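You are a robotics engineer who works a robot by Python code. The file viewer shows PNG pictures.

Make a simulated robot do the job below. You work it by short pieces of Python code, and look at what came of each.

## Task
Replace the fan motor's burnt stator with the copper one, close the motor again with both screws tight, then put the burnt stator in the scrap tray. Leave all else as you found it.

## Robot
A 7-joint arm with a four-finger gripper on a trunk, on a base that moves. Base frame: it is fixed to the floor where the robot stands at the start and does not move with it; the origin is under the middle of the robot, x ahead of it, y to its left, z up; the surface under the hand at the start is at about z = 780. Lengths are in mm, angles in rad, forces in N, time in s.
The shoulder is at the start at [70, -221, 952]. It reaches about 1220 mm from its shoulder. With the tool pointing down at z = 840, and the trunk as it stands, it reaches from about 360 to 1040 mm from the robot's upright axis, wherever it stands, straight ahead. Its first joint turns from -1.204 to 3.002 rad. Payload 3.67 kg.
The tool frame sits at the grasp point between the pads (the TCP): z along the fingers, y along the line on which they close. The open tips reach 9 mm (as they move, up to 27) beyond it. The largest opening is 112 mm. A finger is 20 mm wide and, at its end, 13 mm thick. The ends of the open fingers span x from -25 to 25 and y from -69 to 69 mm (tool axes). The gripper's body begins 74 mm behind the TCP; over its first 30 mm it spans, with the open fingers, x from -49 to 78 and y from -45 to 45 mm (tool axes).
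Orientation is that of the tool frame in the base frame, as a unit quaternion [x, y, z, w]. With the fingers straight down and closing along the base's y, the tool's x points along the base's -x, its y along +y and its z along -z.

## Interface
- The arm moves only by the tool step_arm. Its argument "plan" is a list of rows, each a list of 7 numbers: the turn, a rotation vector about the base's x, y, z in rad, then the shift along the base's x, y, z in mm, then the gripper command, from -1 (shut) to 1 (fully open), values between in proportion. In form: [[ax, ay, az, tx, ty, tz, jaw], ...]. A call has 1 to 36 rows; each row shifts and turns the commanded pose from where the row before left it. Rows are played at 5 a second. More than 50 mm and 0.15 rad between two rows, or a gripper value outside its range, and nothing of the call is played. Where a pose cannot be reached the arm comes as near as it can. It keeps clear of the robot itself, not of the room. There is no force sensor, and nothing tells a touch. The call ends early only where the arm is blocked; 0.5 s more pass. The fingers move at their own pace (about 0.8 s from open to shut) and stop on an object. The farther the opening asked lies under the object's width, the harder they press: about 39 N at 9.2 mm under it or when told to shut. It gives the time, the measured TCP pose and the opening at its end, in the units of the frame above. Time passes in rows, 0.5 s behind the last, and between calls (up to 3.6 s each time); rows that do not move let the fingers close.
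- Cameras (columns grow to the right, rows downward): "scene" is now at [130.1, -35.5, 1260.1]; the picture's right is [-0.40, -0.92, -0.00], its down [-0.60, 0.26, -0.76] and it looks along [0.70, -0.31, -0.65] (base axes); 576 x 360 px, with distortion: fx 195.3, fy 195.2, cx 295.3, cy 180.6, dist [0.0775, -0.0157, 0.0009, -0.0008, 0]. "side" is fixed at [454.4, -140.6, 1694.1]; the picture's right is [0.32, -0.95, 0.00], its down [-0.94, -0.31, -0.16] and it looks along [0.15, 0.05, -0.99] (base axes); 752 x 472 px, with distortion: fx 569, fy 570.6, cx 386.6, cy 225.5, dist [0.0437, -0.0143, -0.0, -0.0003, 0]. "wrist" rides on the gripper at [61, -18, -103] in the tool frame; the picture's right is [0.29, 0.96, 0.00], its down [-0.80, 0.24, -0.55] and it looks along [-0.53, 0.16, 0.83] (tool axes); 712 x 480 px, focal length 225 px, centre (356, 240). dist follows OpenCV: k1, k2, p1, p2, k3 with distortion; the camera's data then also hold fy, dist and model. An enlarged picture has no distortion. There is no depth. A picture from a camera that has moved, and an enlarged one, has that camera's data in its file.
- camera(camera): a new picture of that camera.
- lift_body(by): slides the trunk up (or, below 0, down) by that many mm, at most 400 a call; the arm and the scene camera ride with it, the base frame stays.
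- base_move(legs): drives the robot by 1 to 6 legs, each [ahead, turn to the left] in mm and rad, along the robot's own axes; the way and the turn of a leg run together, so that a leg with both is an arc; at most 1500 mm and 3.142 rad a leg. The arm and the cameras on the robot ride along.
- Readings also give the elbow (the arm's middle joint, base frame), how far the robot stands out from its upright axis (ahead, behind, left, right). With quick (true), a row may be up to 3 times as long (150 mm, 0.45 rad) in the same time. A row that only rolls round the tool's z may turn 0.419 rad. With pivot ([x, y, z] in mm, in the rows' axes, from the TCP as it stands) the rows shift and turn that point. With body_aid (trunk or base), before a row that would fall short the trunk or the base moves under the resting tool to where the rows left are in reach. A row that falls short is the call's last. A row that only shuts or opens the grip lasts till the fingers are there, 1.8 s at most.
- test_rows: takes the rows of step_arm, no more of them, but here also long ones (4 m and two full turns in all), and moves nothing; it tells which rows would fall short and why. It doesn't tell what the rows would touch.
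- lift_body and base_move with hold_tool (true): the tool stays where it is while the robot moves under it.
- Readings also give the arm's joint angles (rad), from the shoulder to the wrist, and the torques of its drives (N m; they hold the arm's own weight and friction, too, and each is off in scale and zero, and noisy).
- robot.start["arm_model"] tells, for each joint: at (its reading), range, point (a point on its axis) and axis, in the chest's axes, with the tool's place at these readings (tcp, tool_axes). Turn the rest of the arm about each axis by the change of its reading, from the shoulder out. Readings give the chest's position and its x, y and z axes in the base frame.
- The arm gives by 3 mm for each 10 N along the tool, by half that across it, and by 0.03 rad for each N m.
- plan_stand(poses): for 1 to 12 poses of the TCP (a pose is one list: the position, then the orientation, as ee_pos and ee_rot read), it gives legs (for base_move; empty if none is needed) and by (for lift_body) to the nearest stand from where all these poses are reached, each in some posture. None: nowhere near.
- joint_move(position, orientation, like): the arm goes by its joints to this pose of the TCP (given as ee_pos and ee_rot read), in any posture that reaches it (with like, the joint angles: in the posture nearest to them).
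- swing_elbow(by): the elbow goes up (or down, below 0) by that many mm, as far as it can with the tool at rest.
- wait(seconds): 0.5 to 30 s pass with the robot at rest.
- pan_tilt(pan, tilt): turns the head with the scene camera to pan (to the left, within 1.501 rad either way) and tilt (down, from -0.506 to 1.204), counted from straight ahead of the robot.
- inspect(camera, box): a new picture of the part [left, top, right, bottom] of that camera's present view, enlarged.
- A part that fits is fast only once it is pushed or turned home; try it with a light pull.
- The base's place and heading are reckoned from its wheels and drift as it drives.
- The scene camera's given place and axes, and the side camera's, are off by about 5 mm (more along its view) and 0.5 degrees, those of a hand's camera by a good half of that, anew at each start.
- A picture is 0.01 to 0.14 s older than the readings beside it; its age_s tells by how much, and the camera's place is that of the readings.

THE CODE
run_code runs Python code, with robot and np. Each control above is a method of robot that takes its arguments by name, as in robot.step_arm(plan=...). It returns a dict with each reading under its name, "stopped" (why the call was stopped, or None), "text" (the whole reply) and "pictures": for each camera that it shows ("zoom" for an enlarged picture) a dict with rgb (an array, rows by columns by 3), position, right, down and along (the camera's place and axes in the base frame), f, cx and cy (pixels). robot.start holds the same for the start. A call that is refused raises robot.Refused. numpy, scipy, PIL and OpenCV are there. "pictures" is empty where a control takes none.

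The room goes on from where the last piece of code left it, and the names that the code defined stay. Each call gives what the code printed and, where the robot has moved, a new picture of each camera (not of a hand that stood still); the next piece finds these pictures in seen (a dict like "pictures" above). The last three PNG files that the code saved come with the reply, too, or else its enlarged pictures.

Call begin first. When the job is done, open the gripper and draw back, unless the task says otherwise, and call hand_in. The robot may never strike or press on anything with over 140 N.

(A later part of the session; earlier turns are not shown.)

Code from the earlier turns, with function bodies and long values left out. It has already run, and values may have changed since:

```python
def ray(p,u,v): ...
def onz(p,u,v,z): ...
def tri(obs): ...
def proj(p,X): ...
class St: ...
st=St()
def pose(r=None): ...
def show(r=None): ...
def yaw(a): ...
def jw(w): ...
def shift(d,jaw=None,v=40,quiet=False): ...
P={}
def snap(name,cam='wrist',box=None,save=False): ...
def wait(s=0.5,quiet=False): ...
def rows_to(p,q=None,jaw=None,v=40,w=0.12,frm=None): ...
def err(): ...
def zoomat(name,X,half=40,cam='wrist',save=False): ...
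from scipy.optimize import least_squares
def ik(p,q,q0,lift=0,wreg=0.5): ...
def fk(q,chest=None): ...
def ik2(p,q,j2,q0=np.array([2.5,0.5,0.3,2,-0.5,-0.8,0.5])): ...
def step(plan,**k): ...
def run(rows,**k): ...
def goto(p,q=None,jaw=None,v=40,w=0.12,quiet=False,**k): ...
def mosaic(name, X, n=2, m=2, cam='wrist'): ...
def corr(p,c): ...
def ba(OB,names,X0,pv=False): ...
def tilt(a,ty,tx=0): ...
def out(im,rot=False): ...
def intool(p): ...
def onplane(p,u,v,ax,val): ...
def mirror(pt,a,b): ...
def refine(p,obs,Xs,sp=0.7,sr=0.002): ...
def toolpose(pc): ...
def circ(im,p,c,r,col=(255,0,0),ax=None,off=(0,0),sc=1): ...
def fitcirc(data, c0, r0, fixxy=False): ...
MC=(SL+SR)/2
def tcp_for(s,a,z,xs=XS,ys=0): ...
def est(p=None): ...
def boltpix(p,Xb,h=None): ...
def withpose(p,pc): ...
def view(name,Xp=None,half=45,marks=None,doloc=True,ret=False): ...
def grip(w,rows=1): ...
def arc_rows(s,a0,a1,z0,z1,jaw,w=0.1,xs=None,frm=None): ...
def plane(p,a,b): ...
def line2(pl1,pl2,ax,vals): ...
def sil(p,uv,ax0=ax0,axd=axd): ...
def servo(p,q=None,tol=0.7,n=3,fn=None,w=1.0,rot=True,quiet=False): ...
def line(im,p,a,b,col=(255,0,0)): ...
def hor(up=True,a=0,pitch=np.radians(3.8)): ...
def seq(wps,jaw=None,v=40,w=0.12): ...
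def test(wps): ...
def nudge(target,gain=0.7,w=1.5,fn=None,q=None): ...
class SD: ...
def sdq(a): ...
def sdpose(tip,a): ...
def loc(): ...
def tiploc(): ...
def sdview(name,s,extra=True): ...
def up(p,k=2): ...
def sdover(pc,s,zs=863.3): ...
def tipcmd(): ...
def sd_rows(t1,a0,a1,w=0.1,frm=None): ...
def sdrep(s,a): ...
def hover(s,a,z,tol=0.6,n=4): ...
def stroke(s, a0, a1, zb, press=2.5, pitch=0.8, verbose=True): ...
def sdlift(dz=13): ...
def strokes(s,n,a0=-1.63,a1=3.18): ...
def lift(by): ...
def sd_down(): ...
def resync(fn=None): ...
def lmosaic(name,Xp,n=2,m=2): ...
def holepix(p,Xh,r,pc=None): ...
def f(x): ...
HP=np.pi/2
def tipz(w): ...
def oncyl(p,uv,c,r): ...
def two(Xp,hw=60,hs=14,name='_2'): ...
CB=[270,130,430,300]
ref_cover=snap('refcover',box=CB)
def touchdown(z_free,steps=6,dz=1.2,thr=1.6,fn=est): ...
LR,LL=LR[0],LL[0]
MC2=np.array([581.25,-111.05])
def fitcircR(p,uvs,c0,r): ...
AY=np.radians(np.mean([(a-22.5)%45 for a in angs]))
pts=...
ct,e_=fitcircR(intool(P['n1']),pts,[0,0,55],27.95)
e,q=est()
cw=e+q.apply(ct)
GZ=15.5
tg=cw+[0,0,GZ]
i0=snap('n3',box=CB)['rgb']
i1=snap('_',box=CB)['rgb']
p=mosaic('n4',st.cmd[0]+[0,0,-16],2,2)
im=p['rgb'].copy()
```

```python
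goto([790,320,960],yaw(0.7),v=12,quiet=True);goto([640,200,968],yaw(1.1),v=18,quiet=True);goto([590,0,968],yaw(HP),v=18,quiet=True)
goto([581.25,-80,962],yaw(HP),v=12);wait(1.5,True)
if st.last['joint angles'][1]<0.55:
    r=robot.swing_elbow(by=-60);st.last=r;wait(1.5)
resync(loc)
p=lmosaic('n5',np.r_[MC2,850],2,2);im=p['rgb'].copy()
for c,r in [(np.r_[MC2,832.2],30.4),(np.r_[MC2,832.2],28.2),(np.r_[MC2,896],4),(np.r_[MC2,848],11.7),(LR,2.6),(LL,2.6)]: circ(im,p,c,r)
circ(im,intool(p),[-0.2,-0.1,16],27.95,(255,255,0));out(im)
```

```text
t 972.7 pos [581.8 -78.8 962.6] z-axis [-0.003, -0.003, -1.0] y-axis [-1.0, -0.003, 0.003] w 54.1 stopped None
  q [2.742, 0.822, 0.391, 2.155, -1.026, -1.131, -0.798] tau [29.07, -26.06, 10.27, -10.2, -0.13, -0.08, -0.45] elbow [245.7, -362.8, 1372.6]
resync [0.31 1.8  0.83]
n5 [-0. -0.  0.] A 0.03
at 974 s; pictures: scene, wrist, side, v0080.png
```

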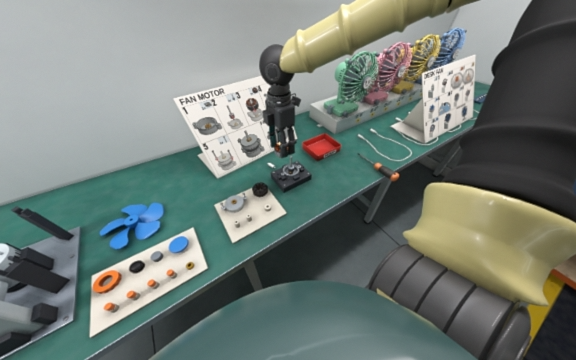

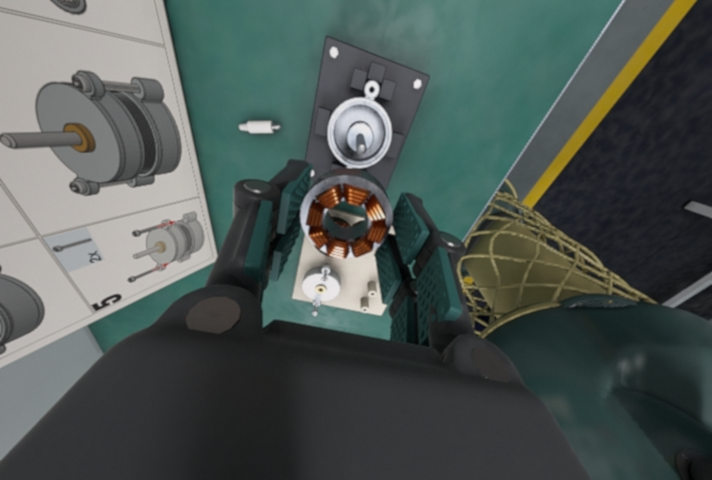

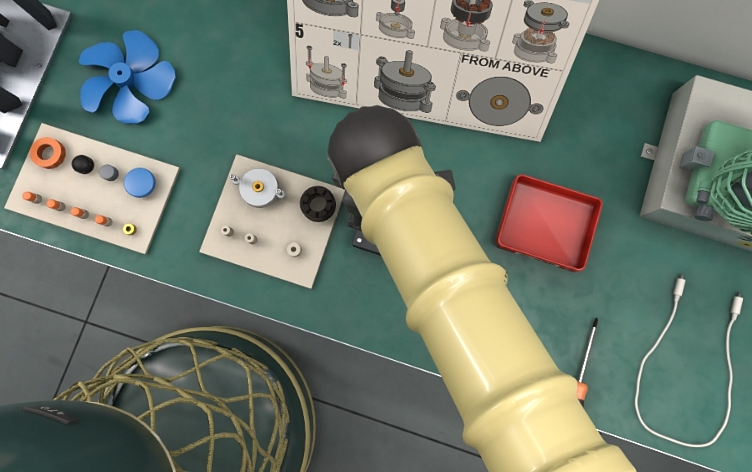

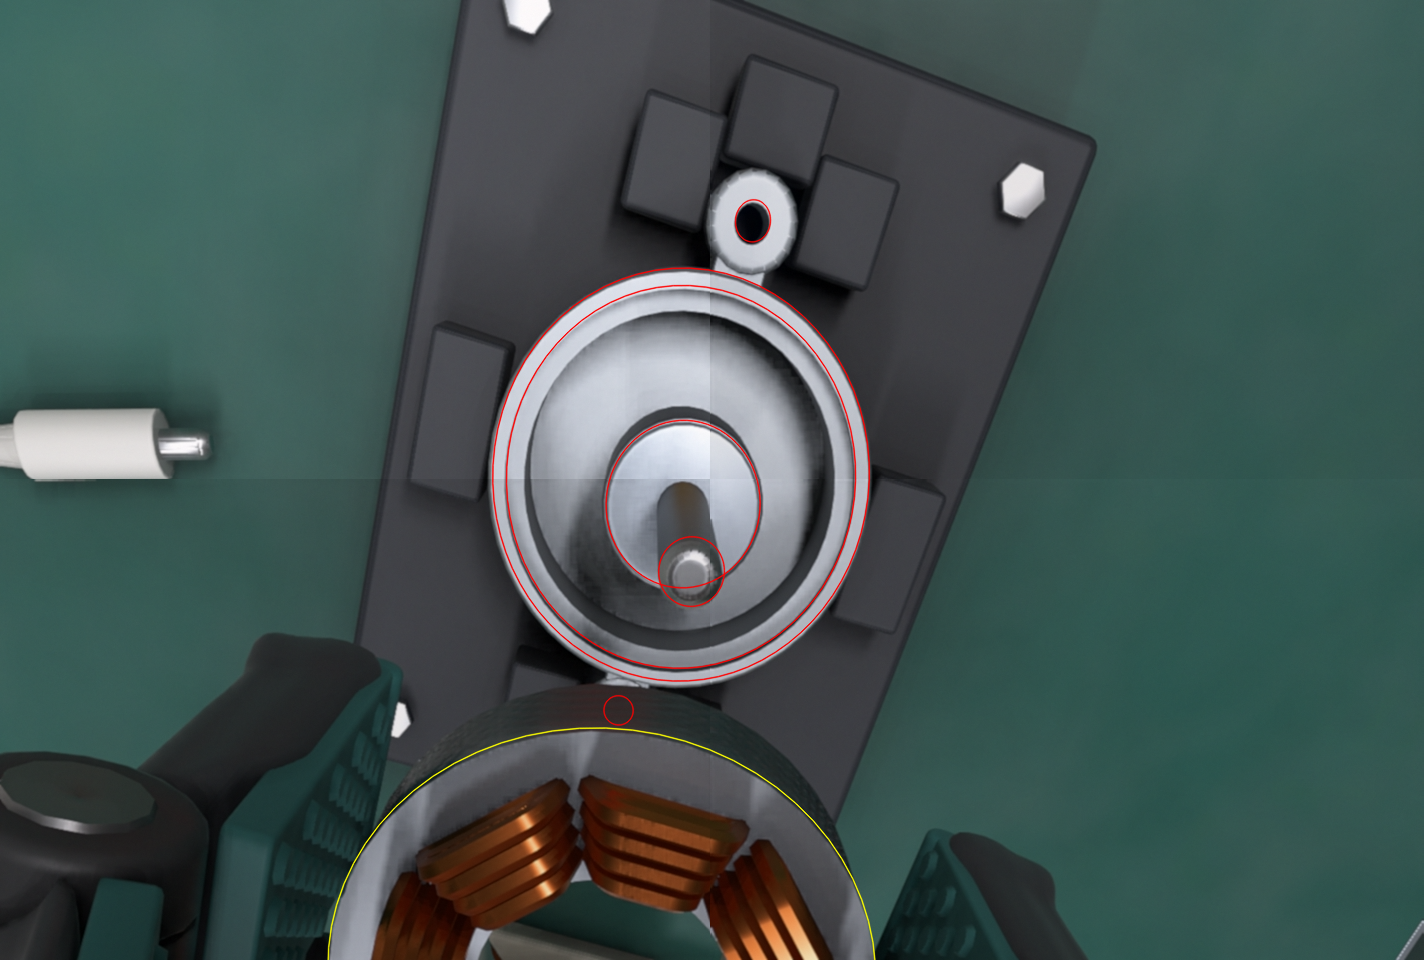

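```python
TS=np.array([581.15,-111.15])
def align(target,tol=0.35,n=5,fn=loc,q=None,gz=0.5):
    for i in range(n):
        wait(1,True);r=fn();e,qq=r[:2];d=np.array(target)-e
        dr=np.zeros(3) if q is None else (q*qq.inv()).as_rotvec()
        print('  err',-d,-1000*dr,r[2:])
        if np.linalg.norm(d[:2])<tol or i==n-1: return -d
        assert np.linalg.norm(d)<10
        run([list(0.5*dr*(np.abs(dr)>0.003))+list(d*[.65,.65,gz])+[st.jaw]])
goto(np.r_[TS,950],v=8,quiet=True);align(np.r_[TS,950],1.0,q=yaw(HP))
shift([0,0,-54],v=4,quiet=True);align(np.r_[TS,896],0.6,q=yaw(HP))
i0=two(np.r_[MC2,858],70,17)
shift([0,0,-27],v=2.5,quiet=True);align(np.r_[TS,868.5],0.35)
i1=two(np.r_[MC2,840],70,15);out(np.vstack([i0,i1]))
```

```text
err [ 0.87  0.43 -0.24] [-2.34  3.32  1.64] ('AD', 0.21)
  err [ 0.67  0.1  -1.59] [-4.3   4.33  0.92] ('AD', 0.05)
  err [ 0.55  0.8  -1.25] [-3.31  3.49  1.39] ('AD', 0.11)
  err [-1.42 -1.08  0.6 ] [ 5.48 -1.01  1.77] ('AD', 0.13)
  err [ 0.85  0.42 -0.26] [ 4.84 -0.02  1.72] ('AD', 0.07)
  err [0.26 0.34 0.64] [-6.95 -2.36  1.61] ('AD', 0.1)
  err [-1.06  0.01 -0.48] [-0. -0. -0.] ('ABD', 0.25)
  err [-0.24  0.2  -0.92] [-0. -0. -0.] ('ABD', 0.39)
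at 992 s; pictures: scene, wrist, side, v0081.png
```

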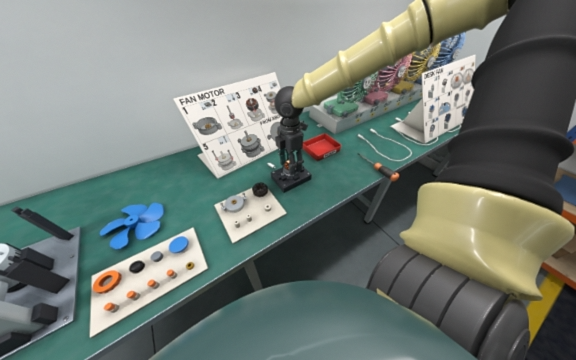

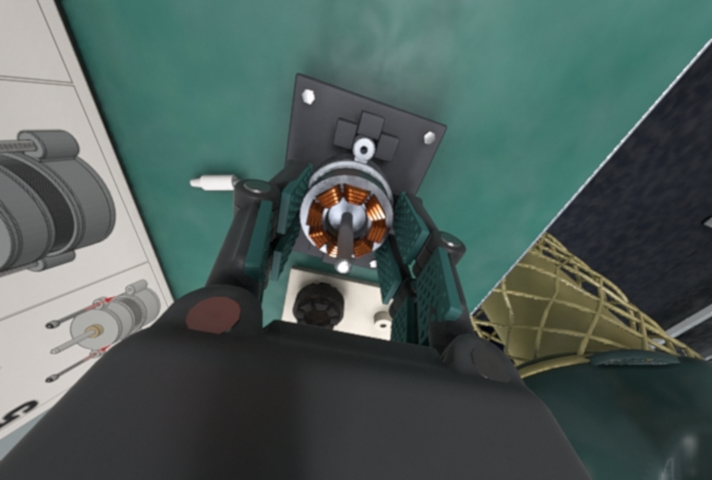

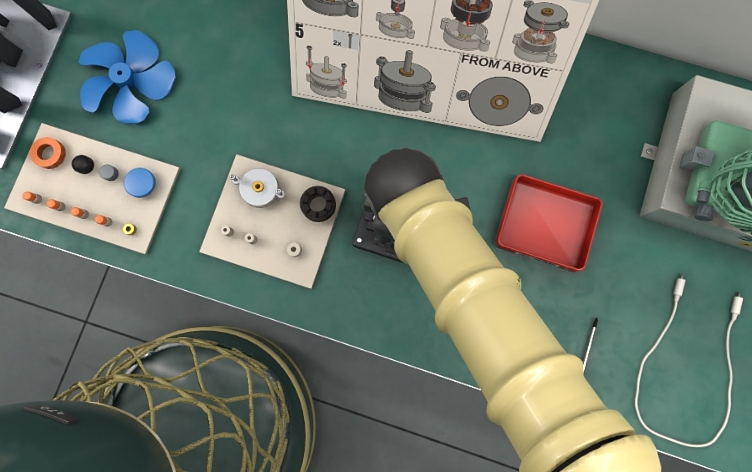

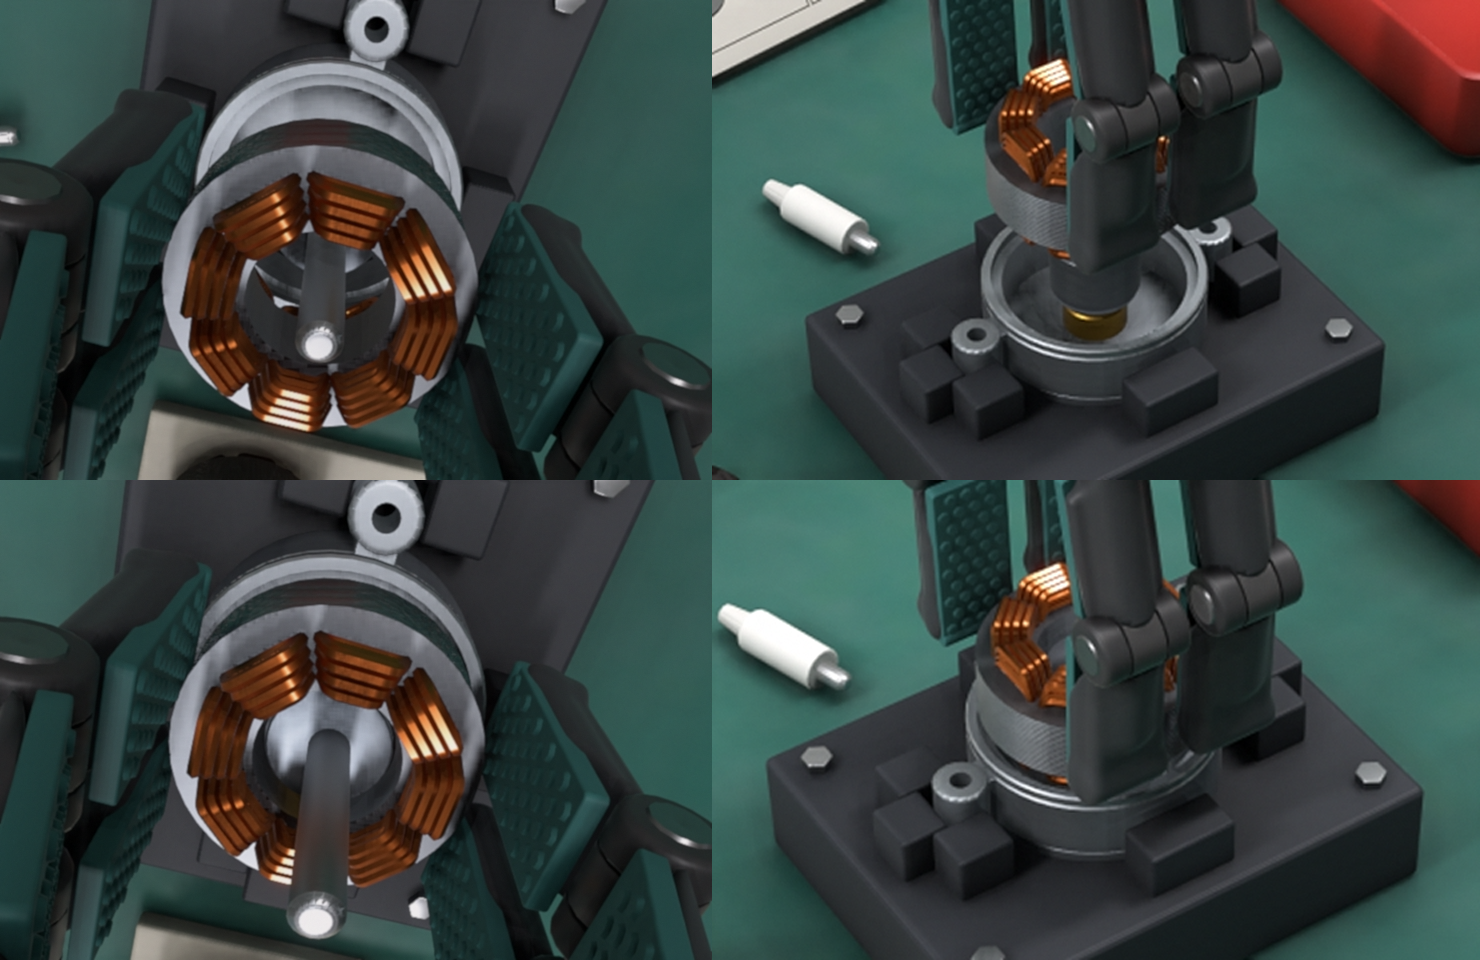

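```python
z0=loc()[0][2];c0=st.cmd[0][2]
for i in range(7):
    shift([0,0,-1.3],quiet=True);wait(.6,True);e,q,k,m=loc();lag=(e[2]-z0)-(st.cmd[0][2]-c0)
    print(e-np.r_[TS,0],'lag %.1f'%lag,k,m,1000*(q*yaw(HP).inv()).as_rotvec(),st.last['joint torques'])
    if lag>2.2: break
im=two(np.r_[MC2,840],70,13);out(im)
```

```text
[  0.04   0.5  866.96] lag 0.7 AD 0.05 [-7.5  -5.83  0.25] [30.49, -27.24, 9.55, -7.69, -0.19, 0.04, -0.35]
[ -0.51   1.19 865.78] lag 0.8 ABD 0.46 [-6.42 -2.4   4.29] [30.57, -27.17, 9.43, -8.2, -0.21, 0.13, -0.34]
[ -0.1    0.36 864.08] lag 0.4 ABD 0.4 [-7.57 -1.36  4.49] [30.76, -26.54, 9.69, -7.55, -0.28, 0.02, -0.39]
[  0.16  -0.23 862.65] lag 0.3 ABD 0.45 [-7.93 -2.04  4.16] [30.6, -26.62, 9.72, -7.4, -0.24, 0.01, -0.38]
[  0.29  -0.04 861.43] lag 0.3 ABD 0.49 [-6.68 -2.17  4.52] [30.62, -27.1, 10.37, -6.93, -0.14, -0.11, -0.44]
[ -0.23   0.01 860.92] lag 1.1 ABD 0.35 [-7.43 -1.61  3.97] [29.77, -25.97, 9.72, -6.35, -0.11, 0.05, -0.48]
[  0.14   0.18 860.89] lag 2.4 ABD 0.46 [-6.99 -1.29  4.48] [27.96, -25.88, 9.04, -6.56, -0.43, 0.08, -0.3]
at 1000 s; pictures: scene, wrist, side, v0082.png
```

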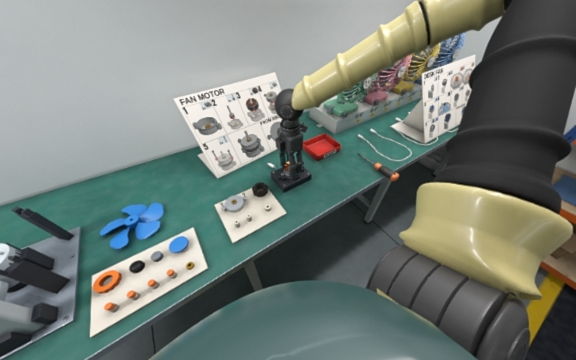

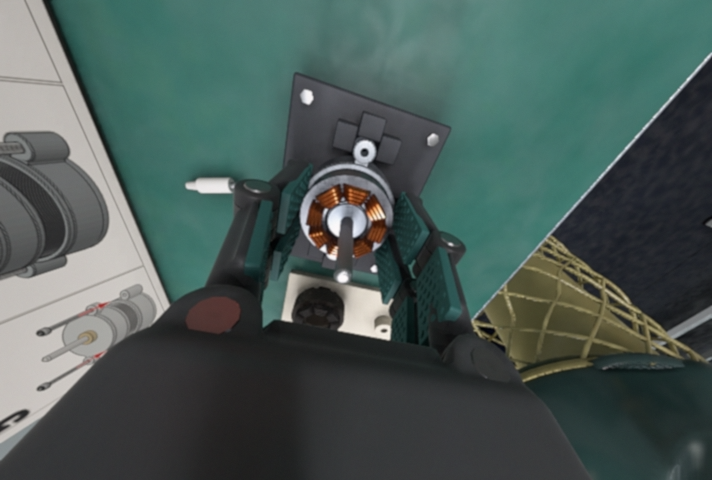

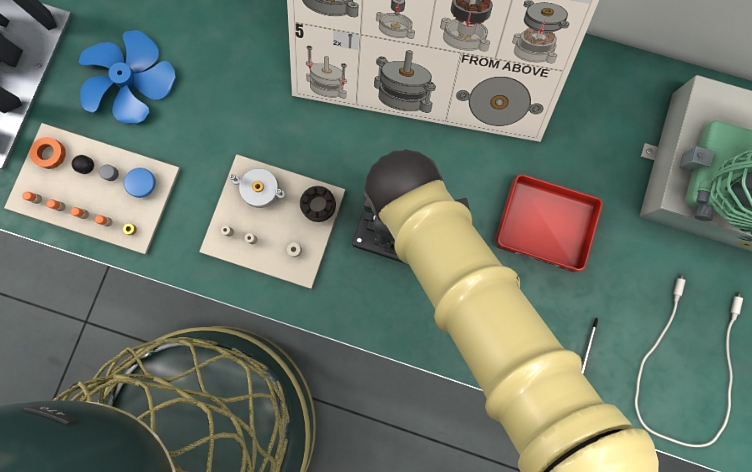

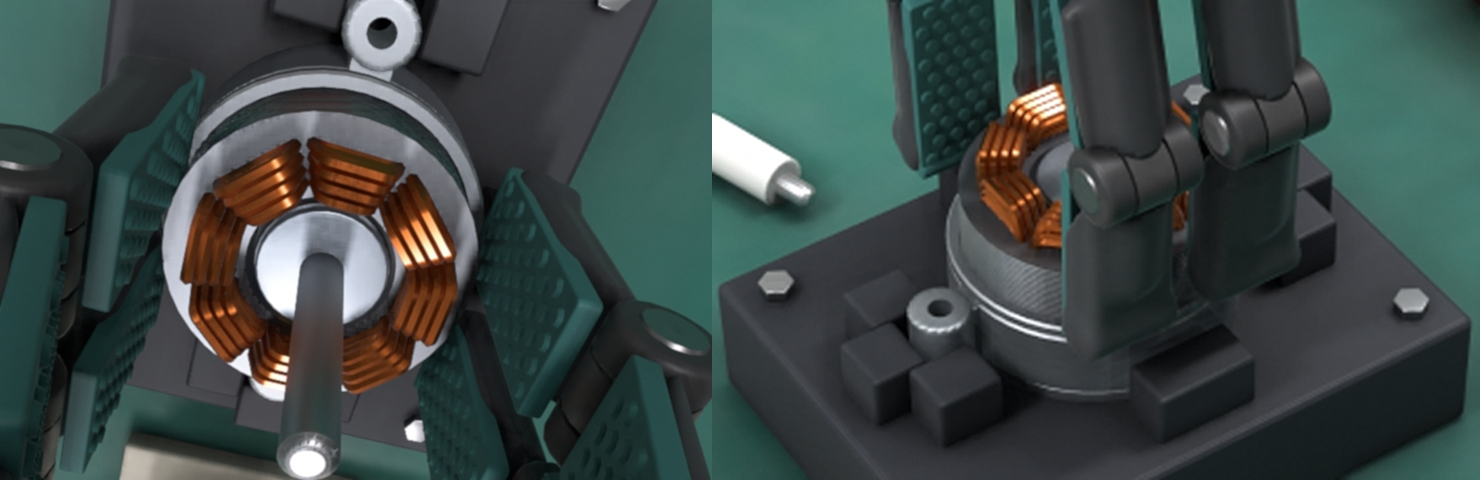

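```python
shift([0,0,-2.5],v=1,quiet=True);wait(.6,True);print(loc()[0])
shift([0,0,4.2],v=1.5,quiet=True)
grip(52);grip(58);grip(70);wait(.5,True)
shift([0,0,25],v=4,quiet=True);shift([0,0,50],v=12,quiet=True)
goto([600,-111,940],yaw(0),jaw=1,v=15,quiet=True);wait(1.5,True);resync(loc)
p=lmosaic('d0',np.r_[MC,840],2,2);im=p['rgb'].copy()
for c,r in [(np.r_[MC2,845.75],27.95),(np.r_[MC2,832.2],30.4),(np.r_[MC2,896],4),(LR,2.6),(LL,2.6)]: circ(im,p,c,r)
out(im)
goto([560,-111,915],tilt(0,0.35),v=12,w=0.06);wait(1.5,True)
p=lmosaic('d1',np.r_[MC,845],2,2);im=p['rgb'].copy()
for c,r in [(np.r_[MC2,845.75],27.95),(np.r_[MC2,832.2],30.4),(np.r_[MC2,896],4),(LR,2.6),(LL,2.6)]: circ(im,p,c,r)
out(im)
```

```text
[ 581.28 -110.96  860.87]
resync [ 0.22 -0.85 -2.99]
d0 [-0. -0.  0.] ABCD 0.17
t 1015.8 pos [ 559.9 -111.4  914.1] z-axis [0.341, 0.007, -0.94] y-axis [-0.005, 1.0, 0.005] w 112.0 stopped None
  q [2.922, 0.414, -0.122, 2.382, -1.175, -0.298, 0.833] tau [23.01, -19.55, 4.42, -10.0, -0.12, 0.36, -0.57] elbow [208.5, -207.1, 1506.5]
d1 [ 0.38  0.05 -0.36] ABCD 0.38
at 1017 s; pictures: scene, wrist, side, v0083.png, v0084.png
```

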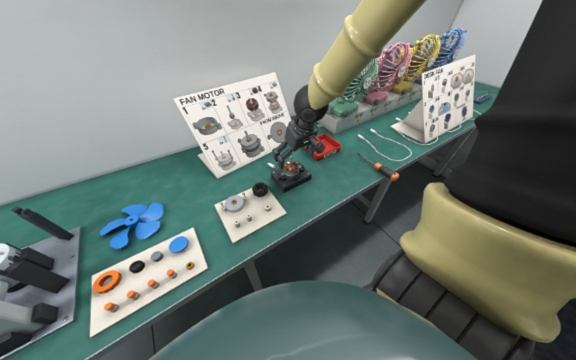

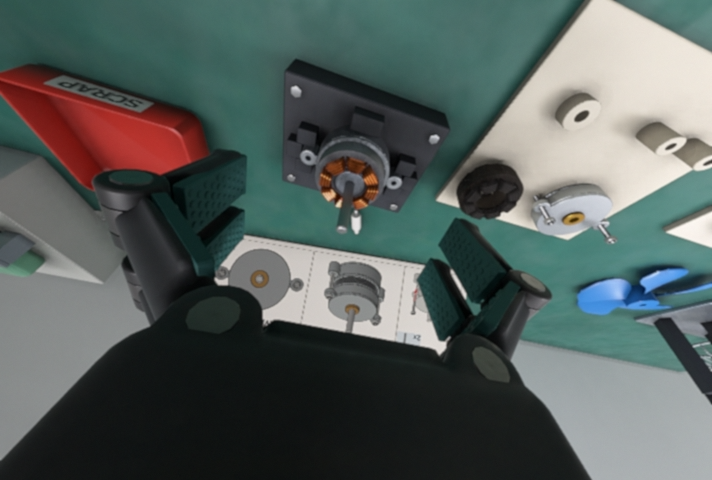

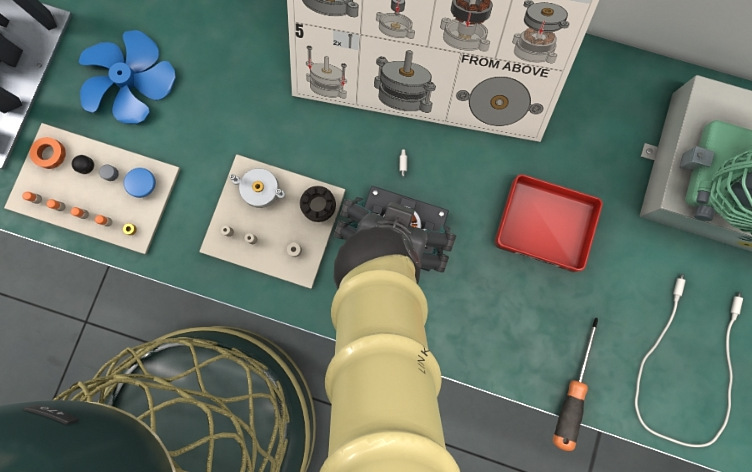

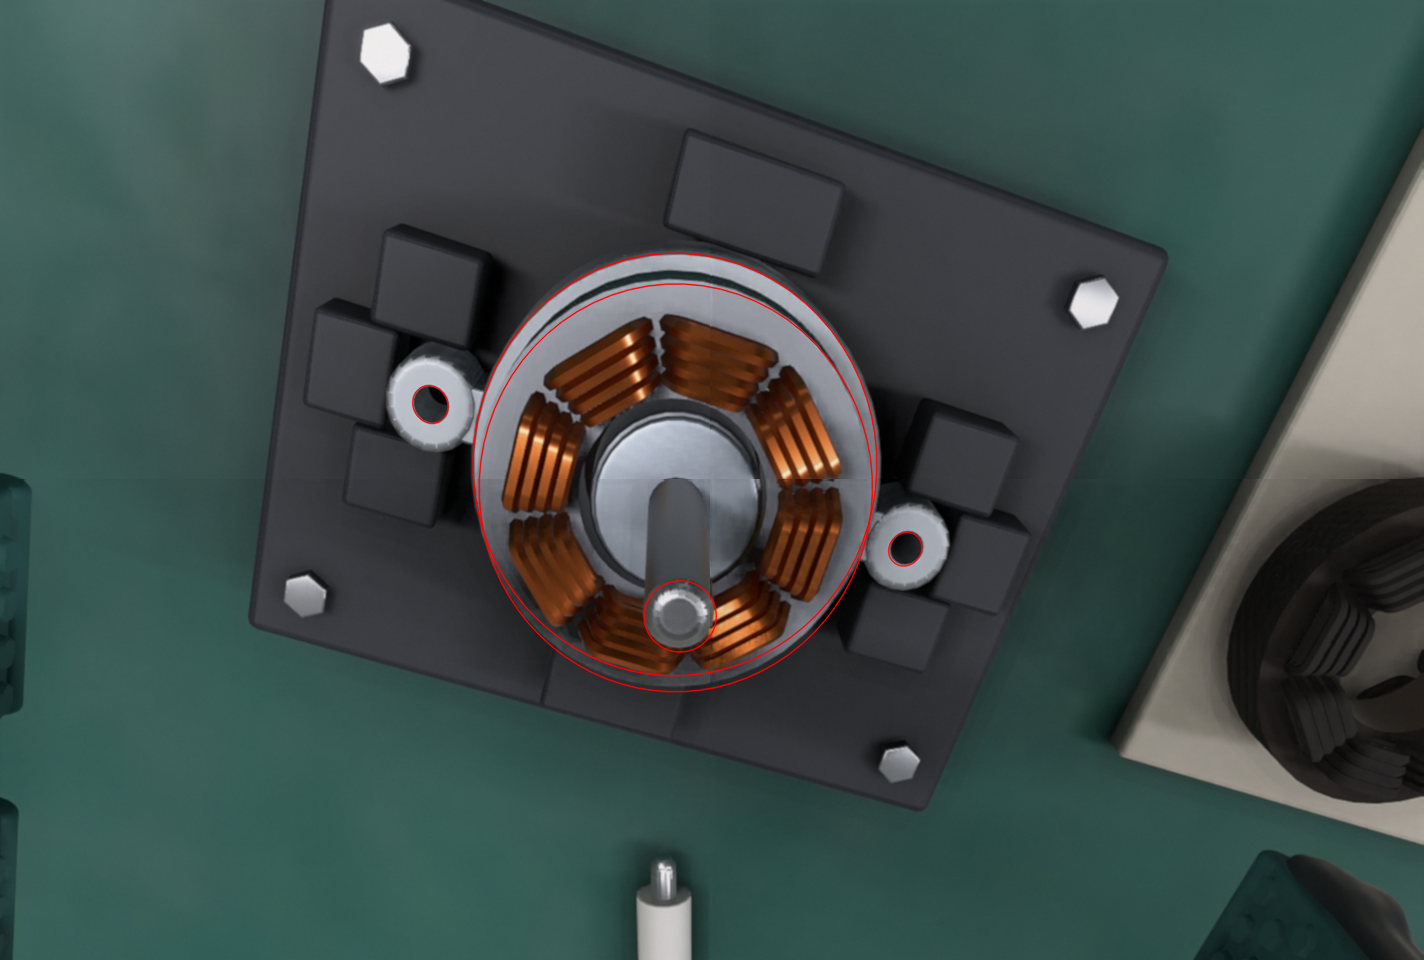

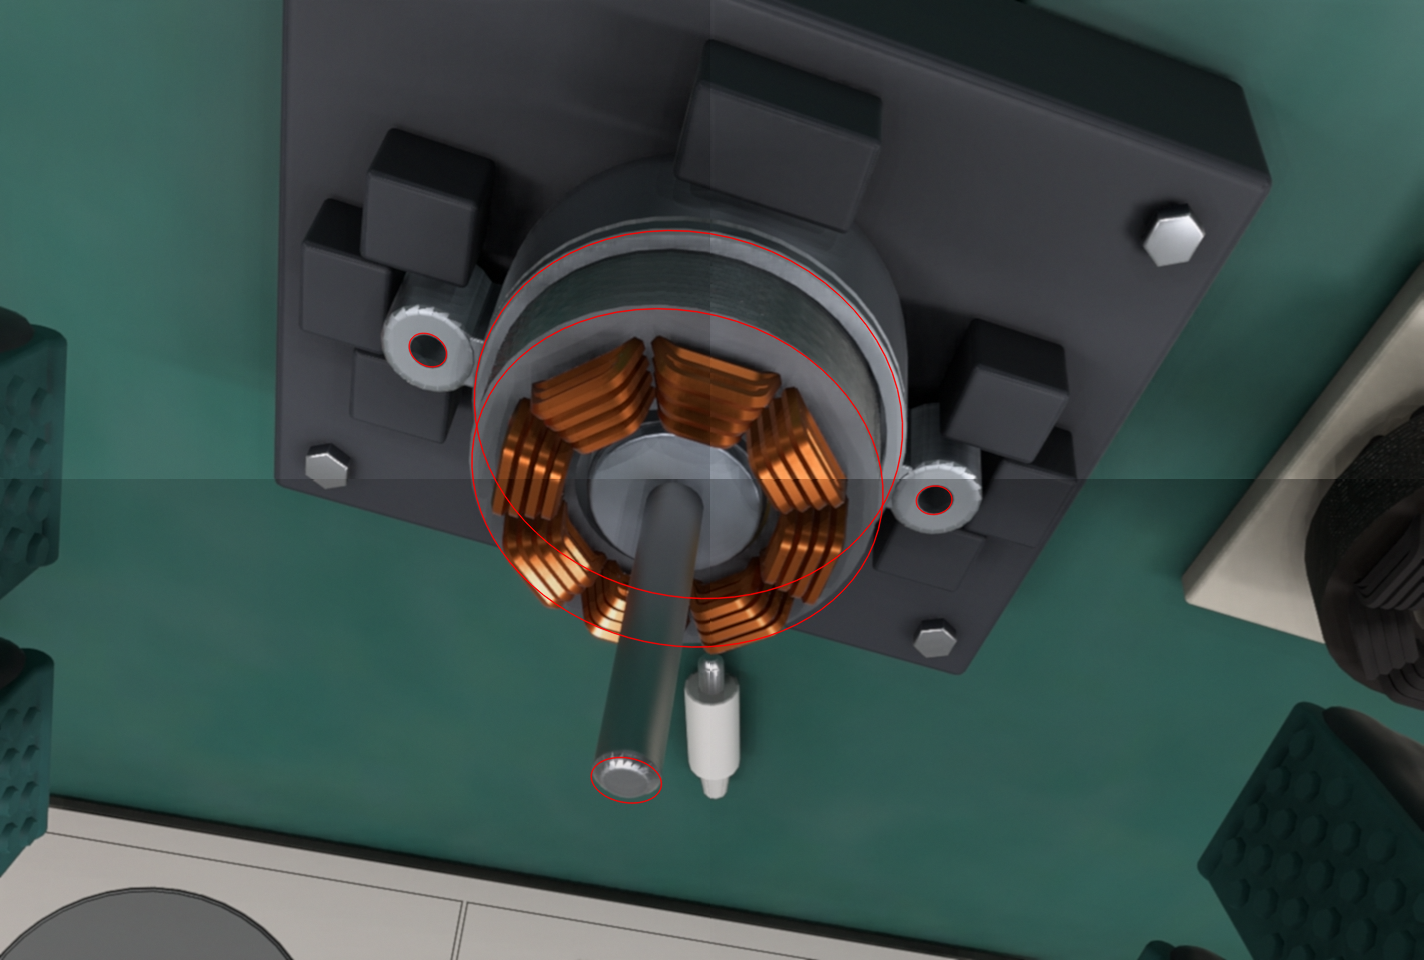

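```python
goto([590,-111,945],yaw(0),v=15,w=0.06,quiet=True)
goto([580,20,945],yaw(HP),jaw=jw(76),v=18,quiet=True)
CP2=st.coverpose[0]
goto(np.r_[CP2[:2],880],v=15);wait(1.5,True);resync()
goto(np.r_[CP2[:2],850],v=8,quiet=True);nudge(np.r_[CP2[:2],850],0.7,q=yaw(HP));wait(1,True)
p=mosaic('cv0',np.r_[CP2[:2],806],2,2);out(p['rgb']);print(est()[0])
```

```text
t 1025.0 pos [568.7 125.6 882.4] z-axis [0.001, -0.007, -1.0] y-axis [-1.0, -0.0, -0.001] w 76.2 stopped None
  q [2.464, 0.466, 0.63, 2.199, -1.037, -0.867, -0.412] tau [34.36, -7.61, 7.16, -8.42, -0.29, 0.03, -0.38] elbow [391.1, -206.5, 1402.7]
resync [-0.86  0.16  2.32]
  err [-1.25  1.59 -1.26] [-6.27  0.6   1.34]
[570.72 125.9  849.42]
at 1031 s; pictures: scene, wrist, side, v0085.png
```

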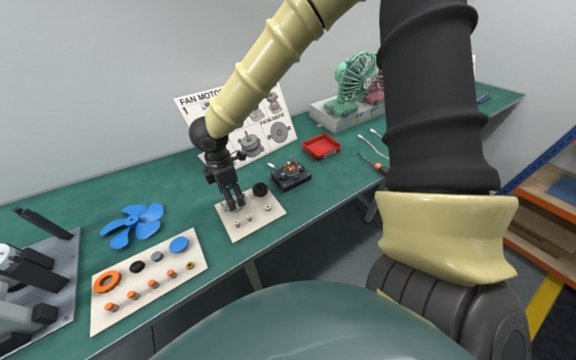

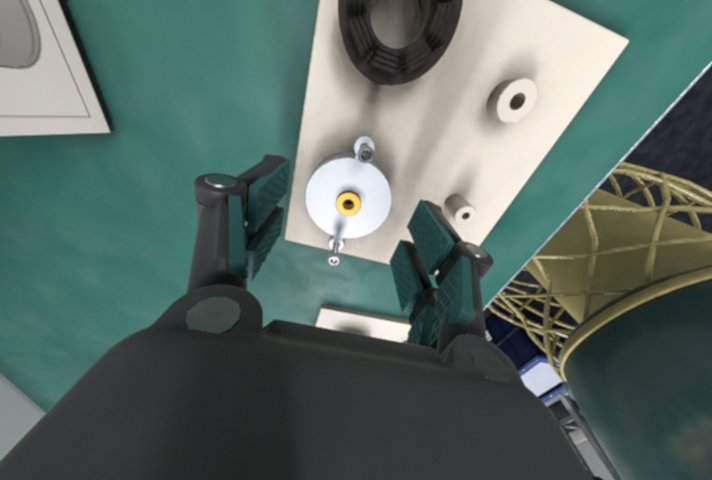

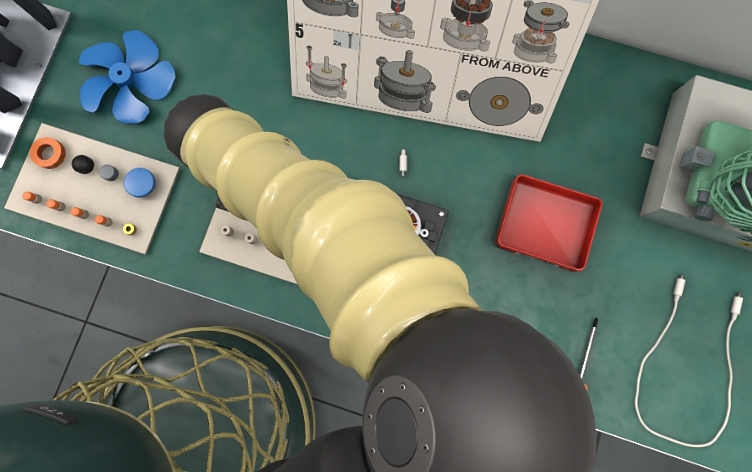

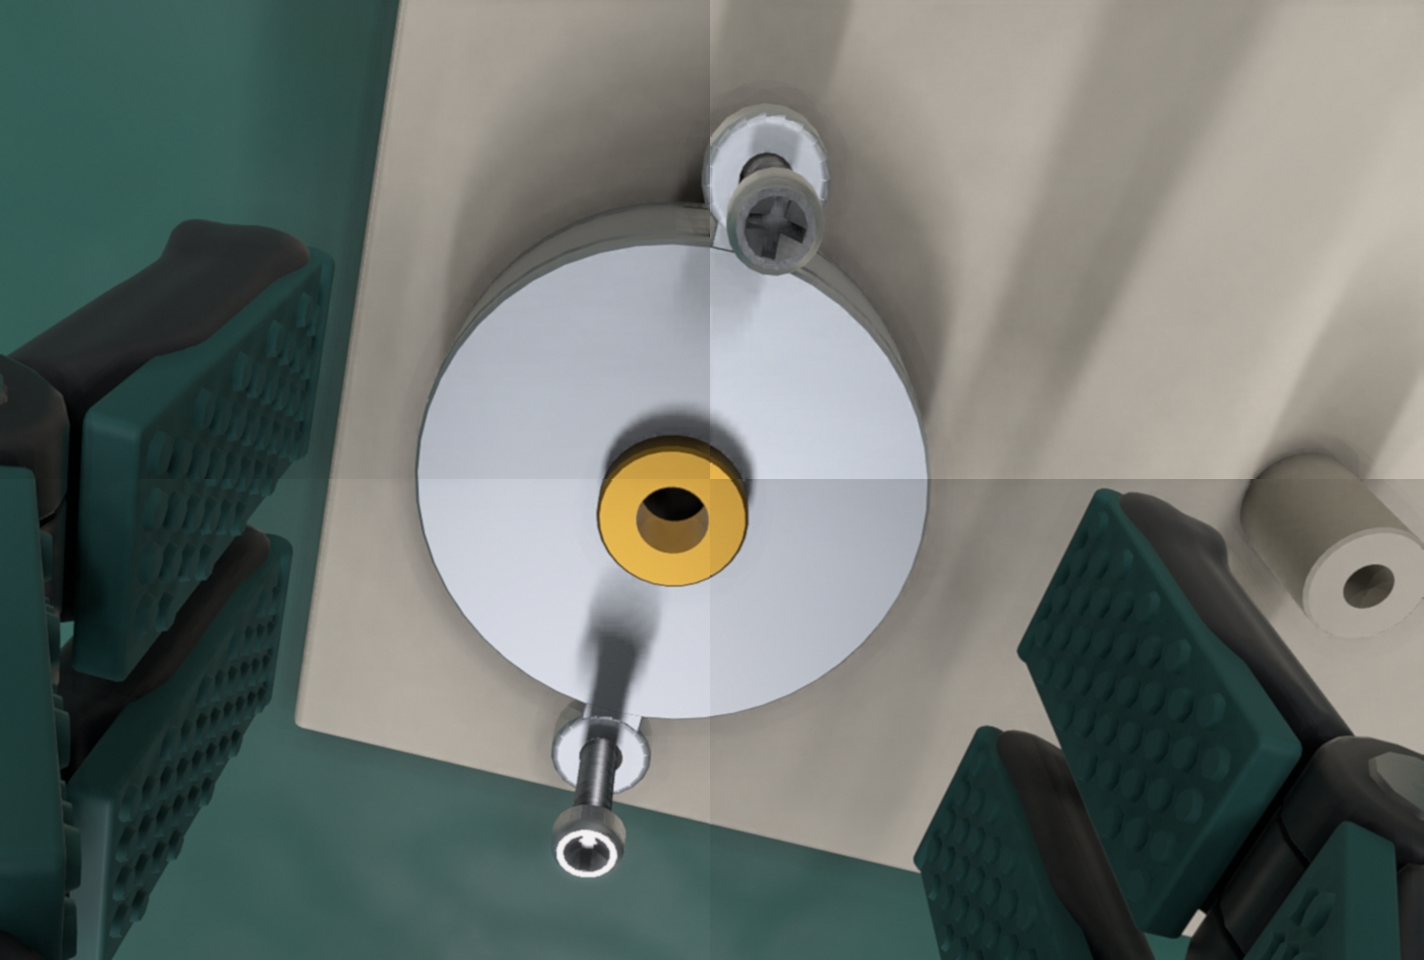

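```python
ct,e_=fitcircR(intool(P['cv0']),[(419,475),(460,345),(560,266),(680,245),(830,290),(905,385),(928,485),(890,615),(790,695),(680,717),(540,683),(450,595)],[0,0,44],30.2);print(ct,e_)
e,q=est();cw=e+q.apply(ct);print(cw)
tg=np.r_[cw[:2],818.6]
shift((tg-e)+[0,0,8],v=5,quiet=True);nudge(tg+[0,0,8],0.6,w=1.2)
shift([0,0,-8],v=3,quiet=True);nudge(tg,0.5,w=1.2);nudge(tg,0,w=1)
grip(66);grip(62);grip(57);grip(48);wait(1)
i0=snap('cv1',box=CB)['rgb']
shift([0,0,6],v=1.5,quiet=True);shift([0,0,20],v=2,quiet=True);shift([0,0,25],v=6,quiet=True);wait(1)
p=mosaic('cv2',st.cmd[0]+[0,0,-12],2,2);out(np.hstack([ref_cover['rgb'],i0]));out(p['rgb'])
sc=zoomat('_s',st.cmd[0]+[0,0,-25],18,'scene');out(sc['rgb'])
```

```text
[ 0.4   0.45 41.78] 0.3820030835368051
[570.11 125.58 807.65]
  err [0.64 0.18 0.18] [-0. -0. -0.]
  err [-0.13 -1.96  0.9 ] [-0. -0. -0.]
  err [ 0.16 -0.14 -1.36] [-0. -0. -0.]
t 1041.9 pos [570.7 125.1 817.7] z-axis [-0.003, 0.003, -1.0] y-axis [-1.0, -0.001, 0.003] w 60.1 stopped None
  q [2.377, 0.421, 0.572, 2.203, -1.136, -0.75, -0.351] tau [36.05, -5.85, 6.58, -5.91, -0.24, -0.17, -0.38] elbow [426.7, -181.7, 1377.9]
t 1047.8 pos [571.3 125.3 869.2] z-axis [-0.004, 0.004, -1.0] y-axis [-1.0, -0.001, 0.004] w 60.1 stopped None
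  q [2.442, 0.464, 0.621, 2.197, -1.056, -0.843, -0.408] tau [36.37, -7.16, 8.19, -7.65, -0.17, 0.12, -0.4] elbow [397.6, -201.7, 1394.6]
at 1048 s; pictures: scene, wrist, side, v0086.png, v0087.png, v0088.png
```

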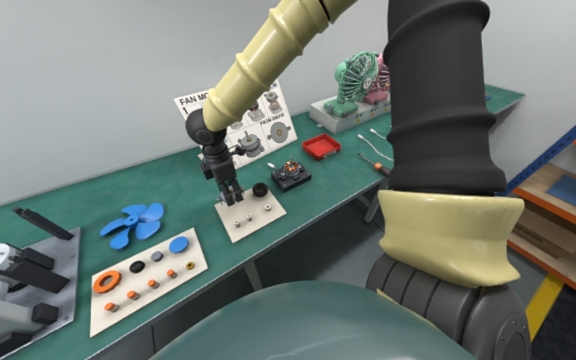

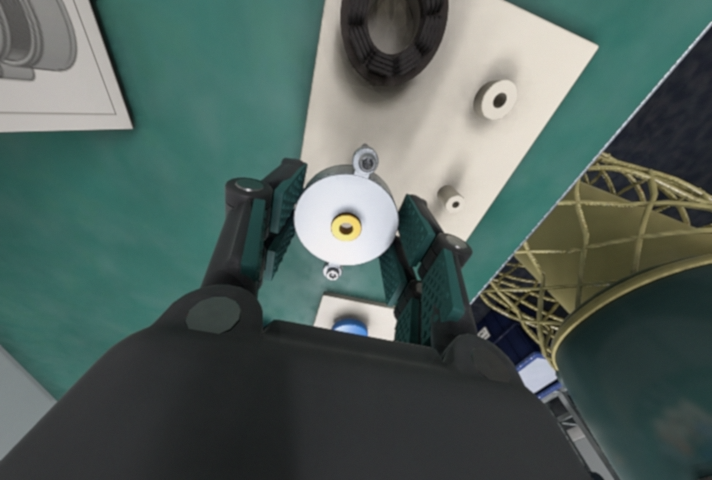

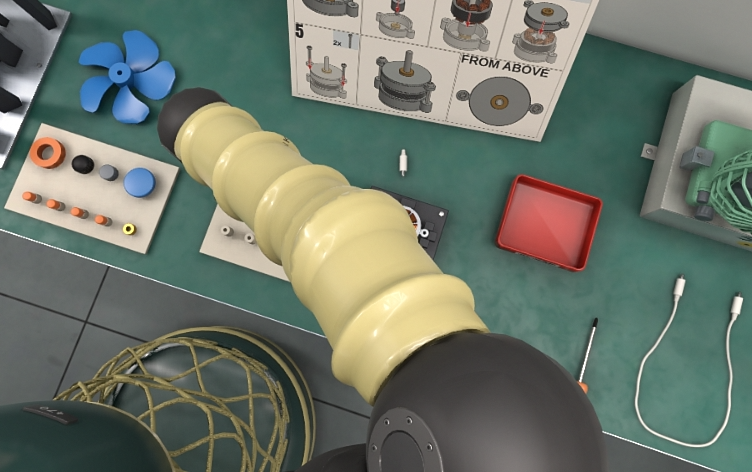

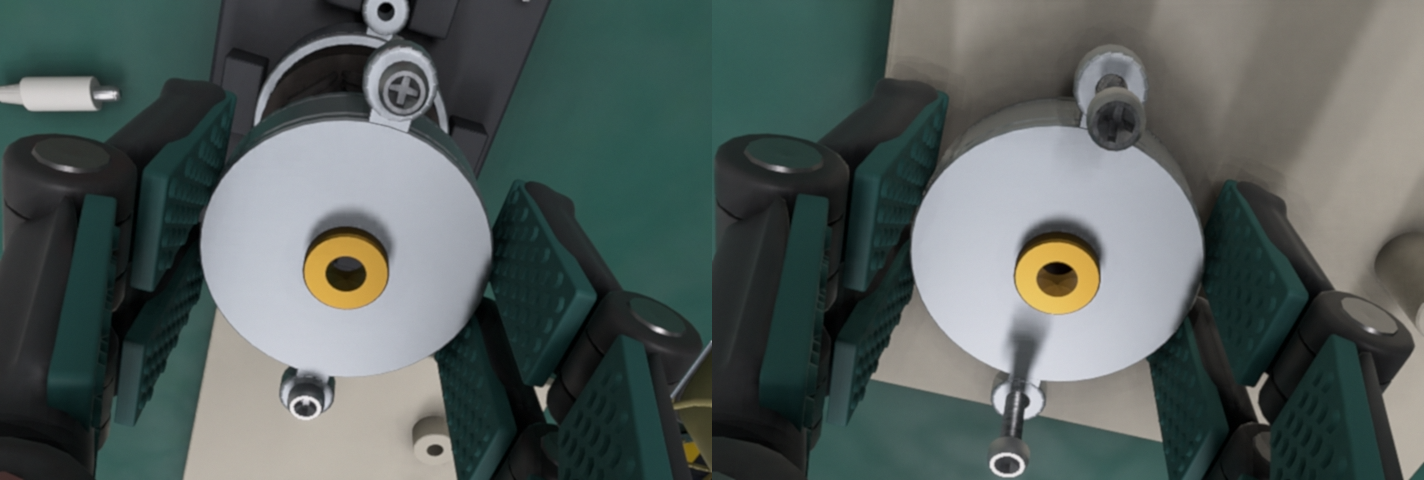

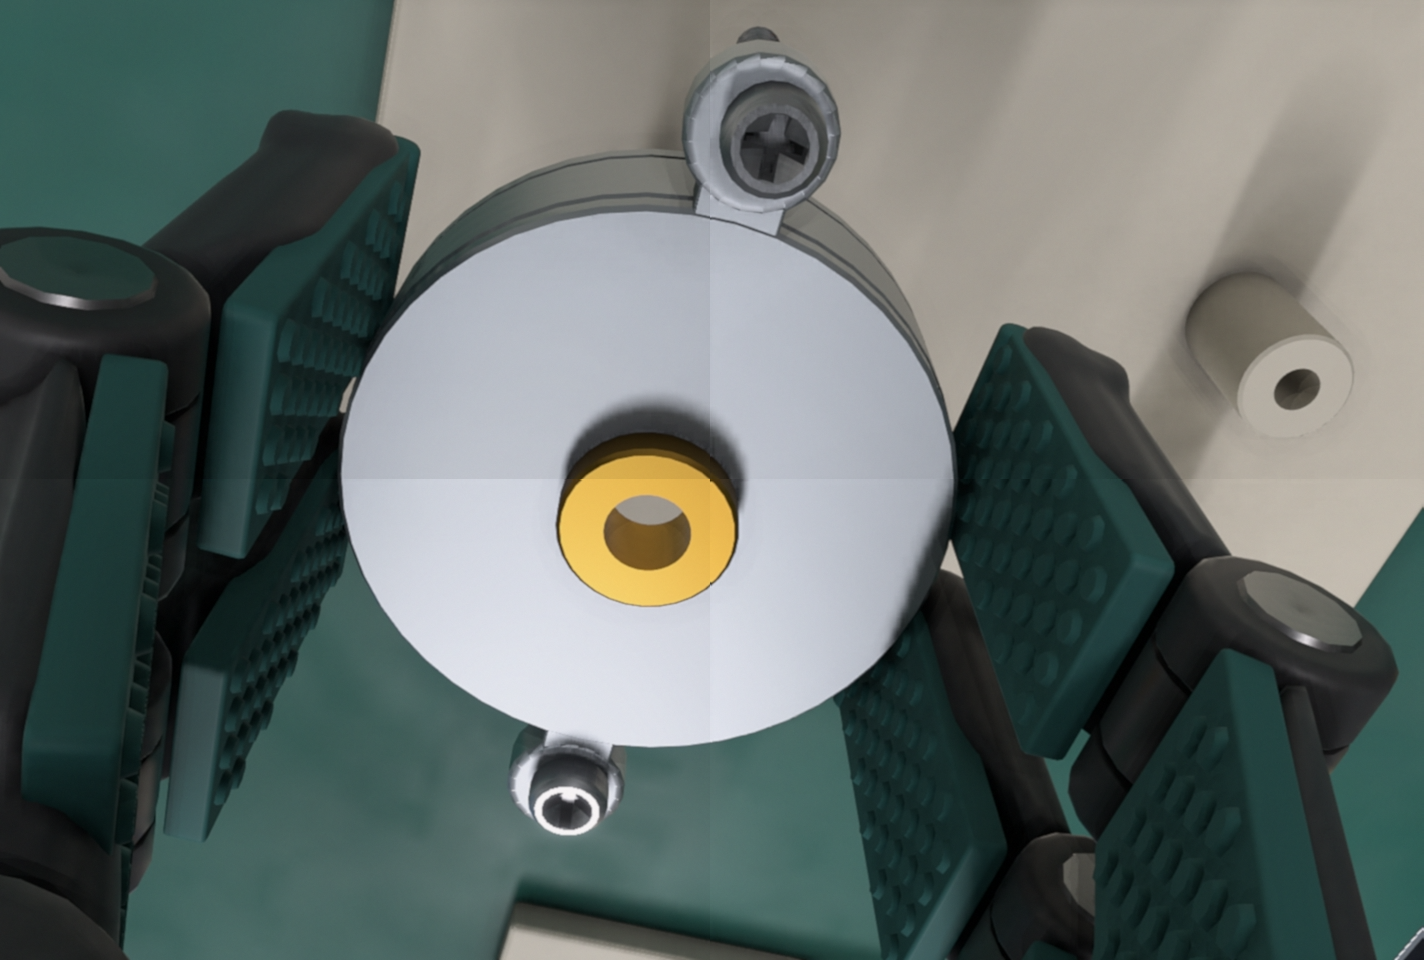

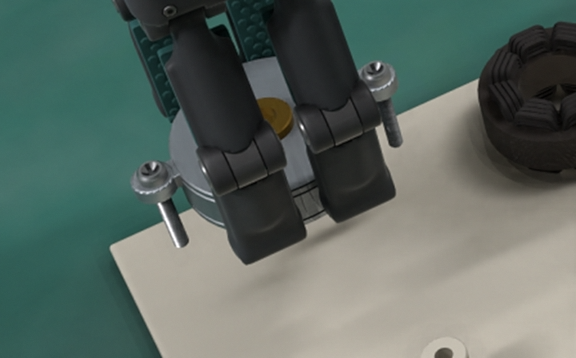

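```python
T=intool(P['cv2'])
cc,e_=fitcircR(T,[(343,465),(390,325),(500,240),(650,211),(780,236),(890,318),(952,480),(915,615),(800,712),(660,747),(520,718),(395,620)],[0,0,12],30.2);print('cover',cc,e_)
zt_=cc[2]
print('hole',onz(T,647,532,zt_-3.85),'boss r',np.linalg.norm(onz(T,558,525,zt_-3.85)-onz(T,737,530,zt_-3.85))/2,'hole r',np.linalg.norm(onz(T,604,532,zt_-3.85)-onz(T,691,532,zt_-3.85))/2)
ln=fitcirc([(T,[(685,130),(720,68),(765,53),(815,72),(840,135),(815,192),(760,212),(705,188)])],np.array([38,0,zt_]),6.5)
def cfit(T,uvs,z):
    Q=np.array([onz(T,*uv,z)[:2] for uv in uvs]);s=least_squares(lambda x:np.linalg.norm(Q-x[:2],axis=1)-x[2],np.r_[Q.mean(0),6]);return s.x
print('near lug',cfit(T,[(685,130),(720,68),(765,53),(815,72),(840,135),(815,192),(760,212),(705,188)],zt_))
print('far lug',cfit(T,[(510,780),(525,752),(623,790),(612,758),(605,818),(528,815)],zt_))
print('near head',onz(T,772,149,zt_-4.5),'far head',onz(T,567,810,zt_-4.5))
print('near tip edge',onz(T,758,27,zt_+34.5))
print(np.degrees(np.arctan2(*(LL-LR)[[0,1]])),(LL+LR)/2,np.linalg.norm(LL-LR))
```

```text
cover [-0.54  0.14 10.77] 0.22856881532549167
hole [-0.72  0.1   6.92] boss r 8.685121021364191 hole r 4.231253048208303
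near lug [37.37 -0.49  6.57]
far lug [-37.98   0.82   6.57]
near head [37.6   0.04  6.27] far head [-37.6    1.15   6.27]
near tip edge [39.85 -0.46 45.27]
-0.8354733871600846 [ 581.42 -111.02  829.56] 75.53214036889565
at 1048 s; pictures: none, as the robot has not moved
```

```python
QC=yaw(HP-0.0034);TC=np.array([581.3,-111.55])
goto([571,125,962],v=15,quiet=True);goto(np.r_[TC,962],QC,v=15);wait(1.5,True);resync(loc)
goto(np.r_[TC,926],v=5,quiet=True);align(np.r_[TC,926],0.5,q=QC)
i0=two(np.r_[MC2,885],80,20)
shift([0,0,-8],v=2,quiet=True);align(np.r_[TC,918],0.45)
i1=two(np.r_[MC2,885],80,20);out(np.vstack([i0,i1]))
```

```text
t 1053.4 pos [ 582.  -111.5  962. ] z-axis [-0.003, -0.006, -1.0] y-axis [-1.0, -0.003, 0.003] w 60.1 stopped None
  q [2.74, 0.923, 0.41, 2.138, -1.093, -1.213, -0.817] tau [26.97, -29.02, 10.26, -7.98, -0.35, 0.13, -0.31] elbow [231.1, -400.4, 1338.2]
resync [ 1.58  0.74 -0.43]
  err [-2.55 -1.18 -1.01] [-2.98  1.89  6.52] ('AD', 0.09)
  err [0.15 0.29 0.22] [-3.19  0.53 -2.78] ('AD', 0.13)
  err [0.45 1.48 0.17] [-0. -0. -0.] ('AD', 0.07)
  err [-0.1  -0.58  0.45] [-0. -0. -0.] ('AD', 0.18)
  err [0.01 0.43 0.17] [-0. -0. -0.] ('AD', 0.17)
at 1065 s; pictures: scene, wrist, side, v0089.png
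```

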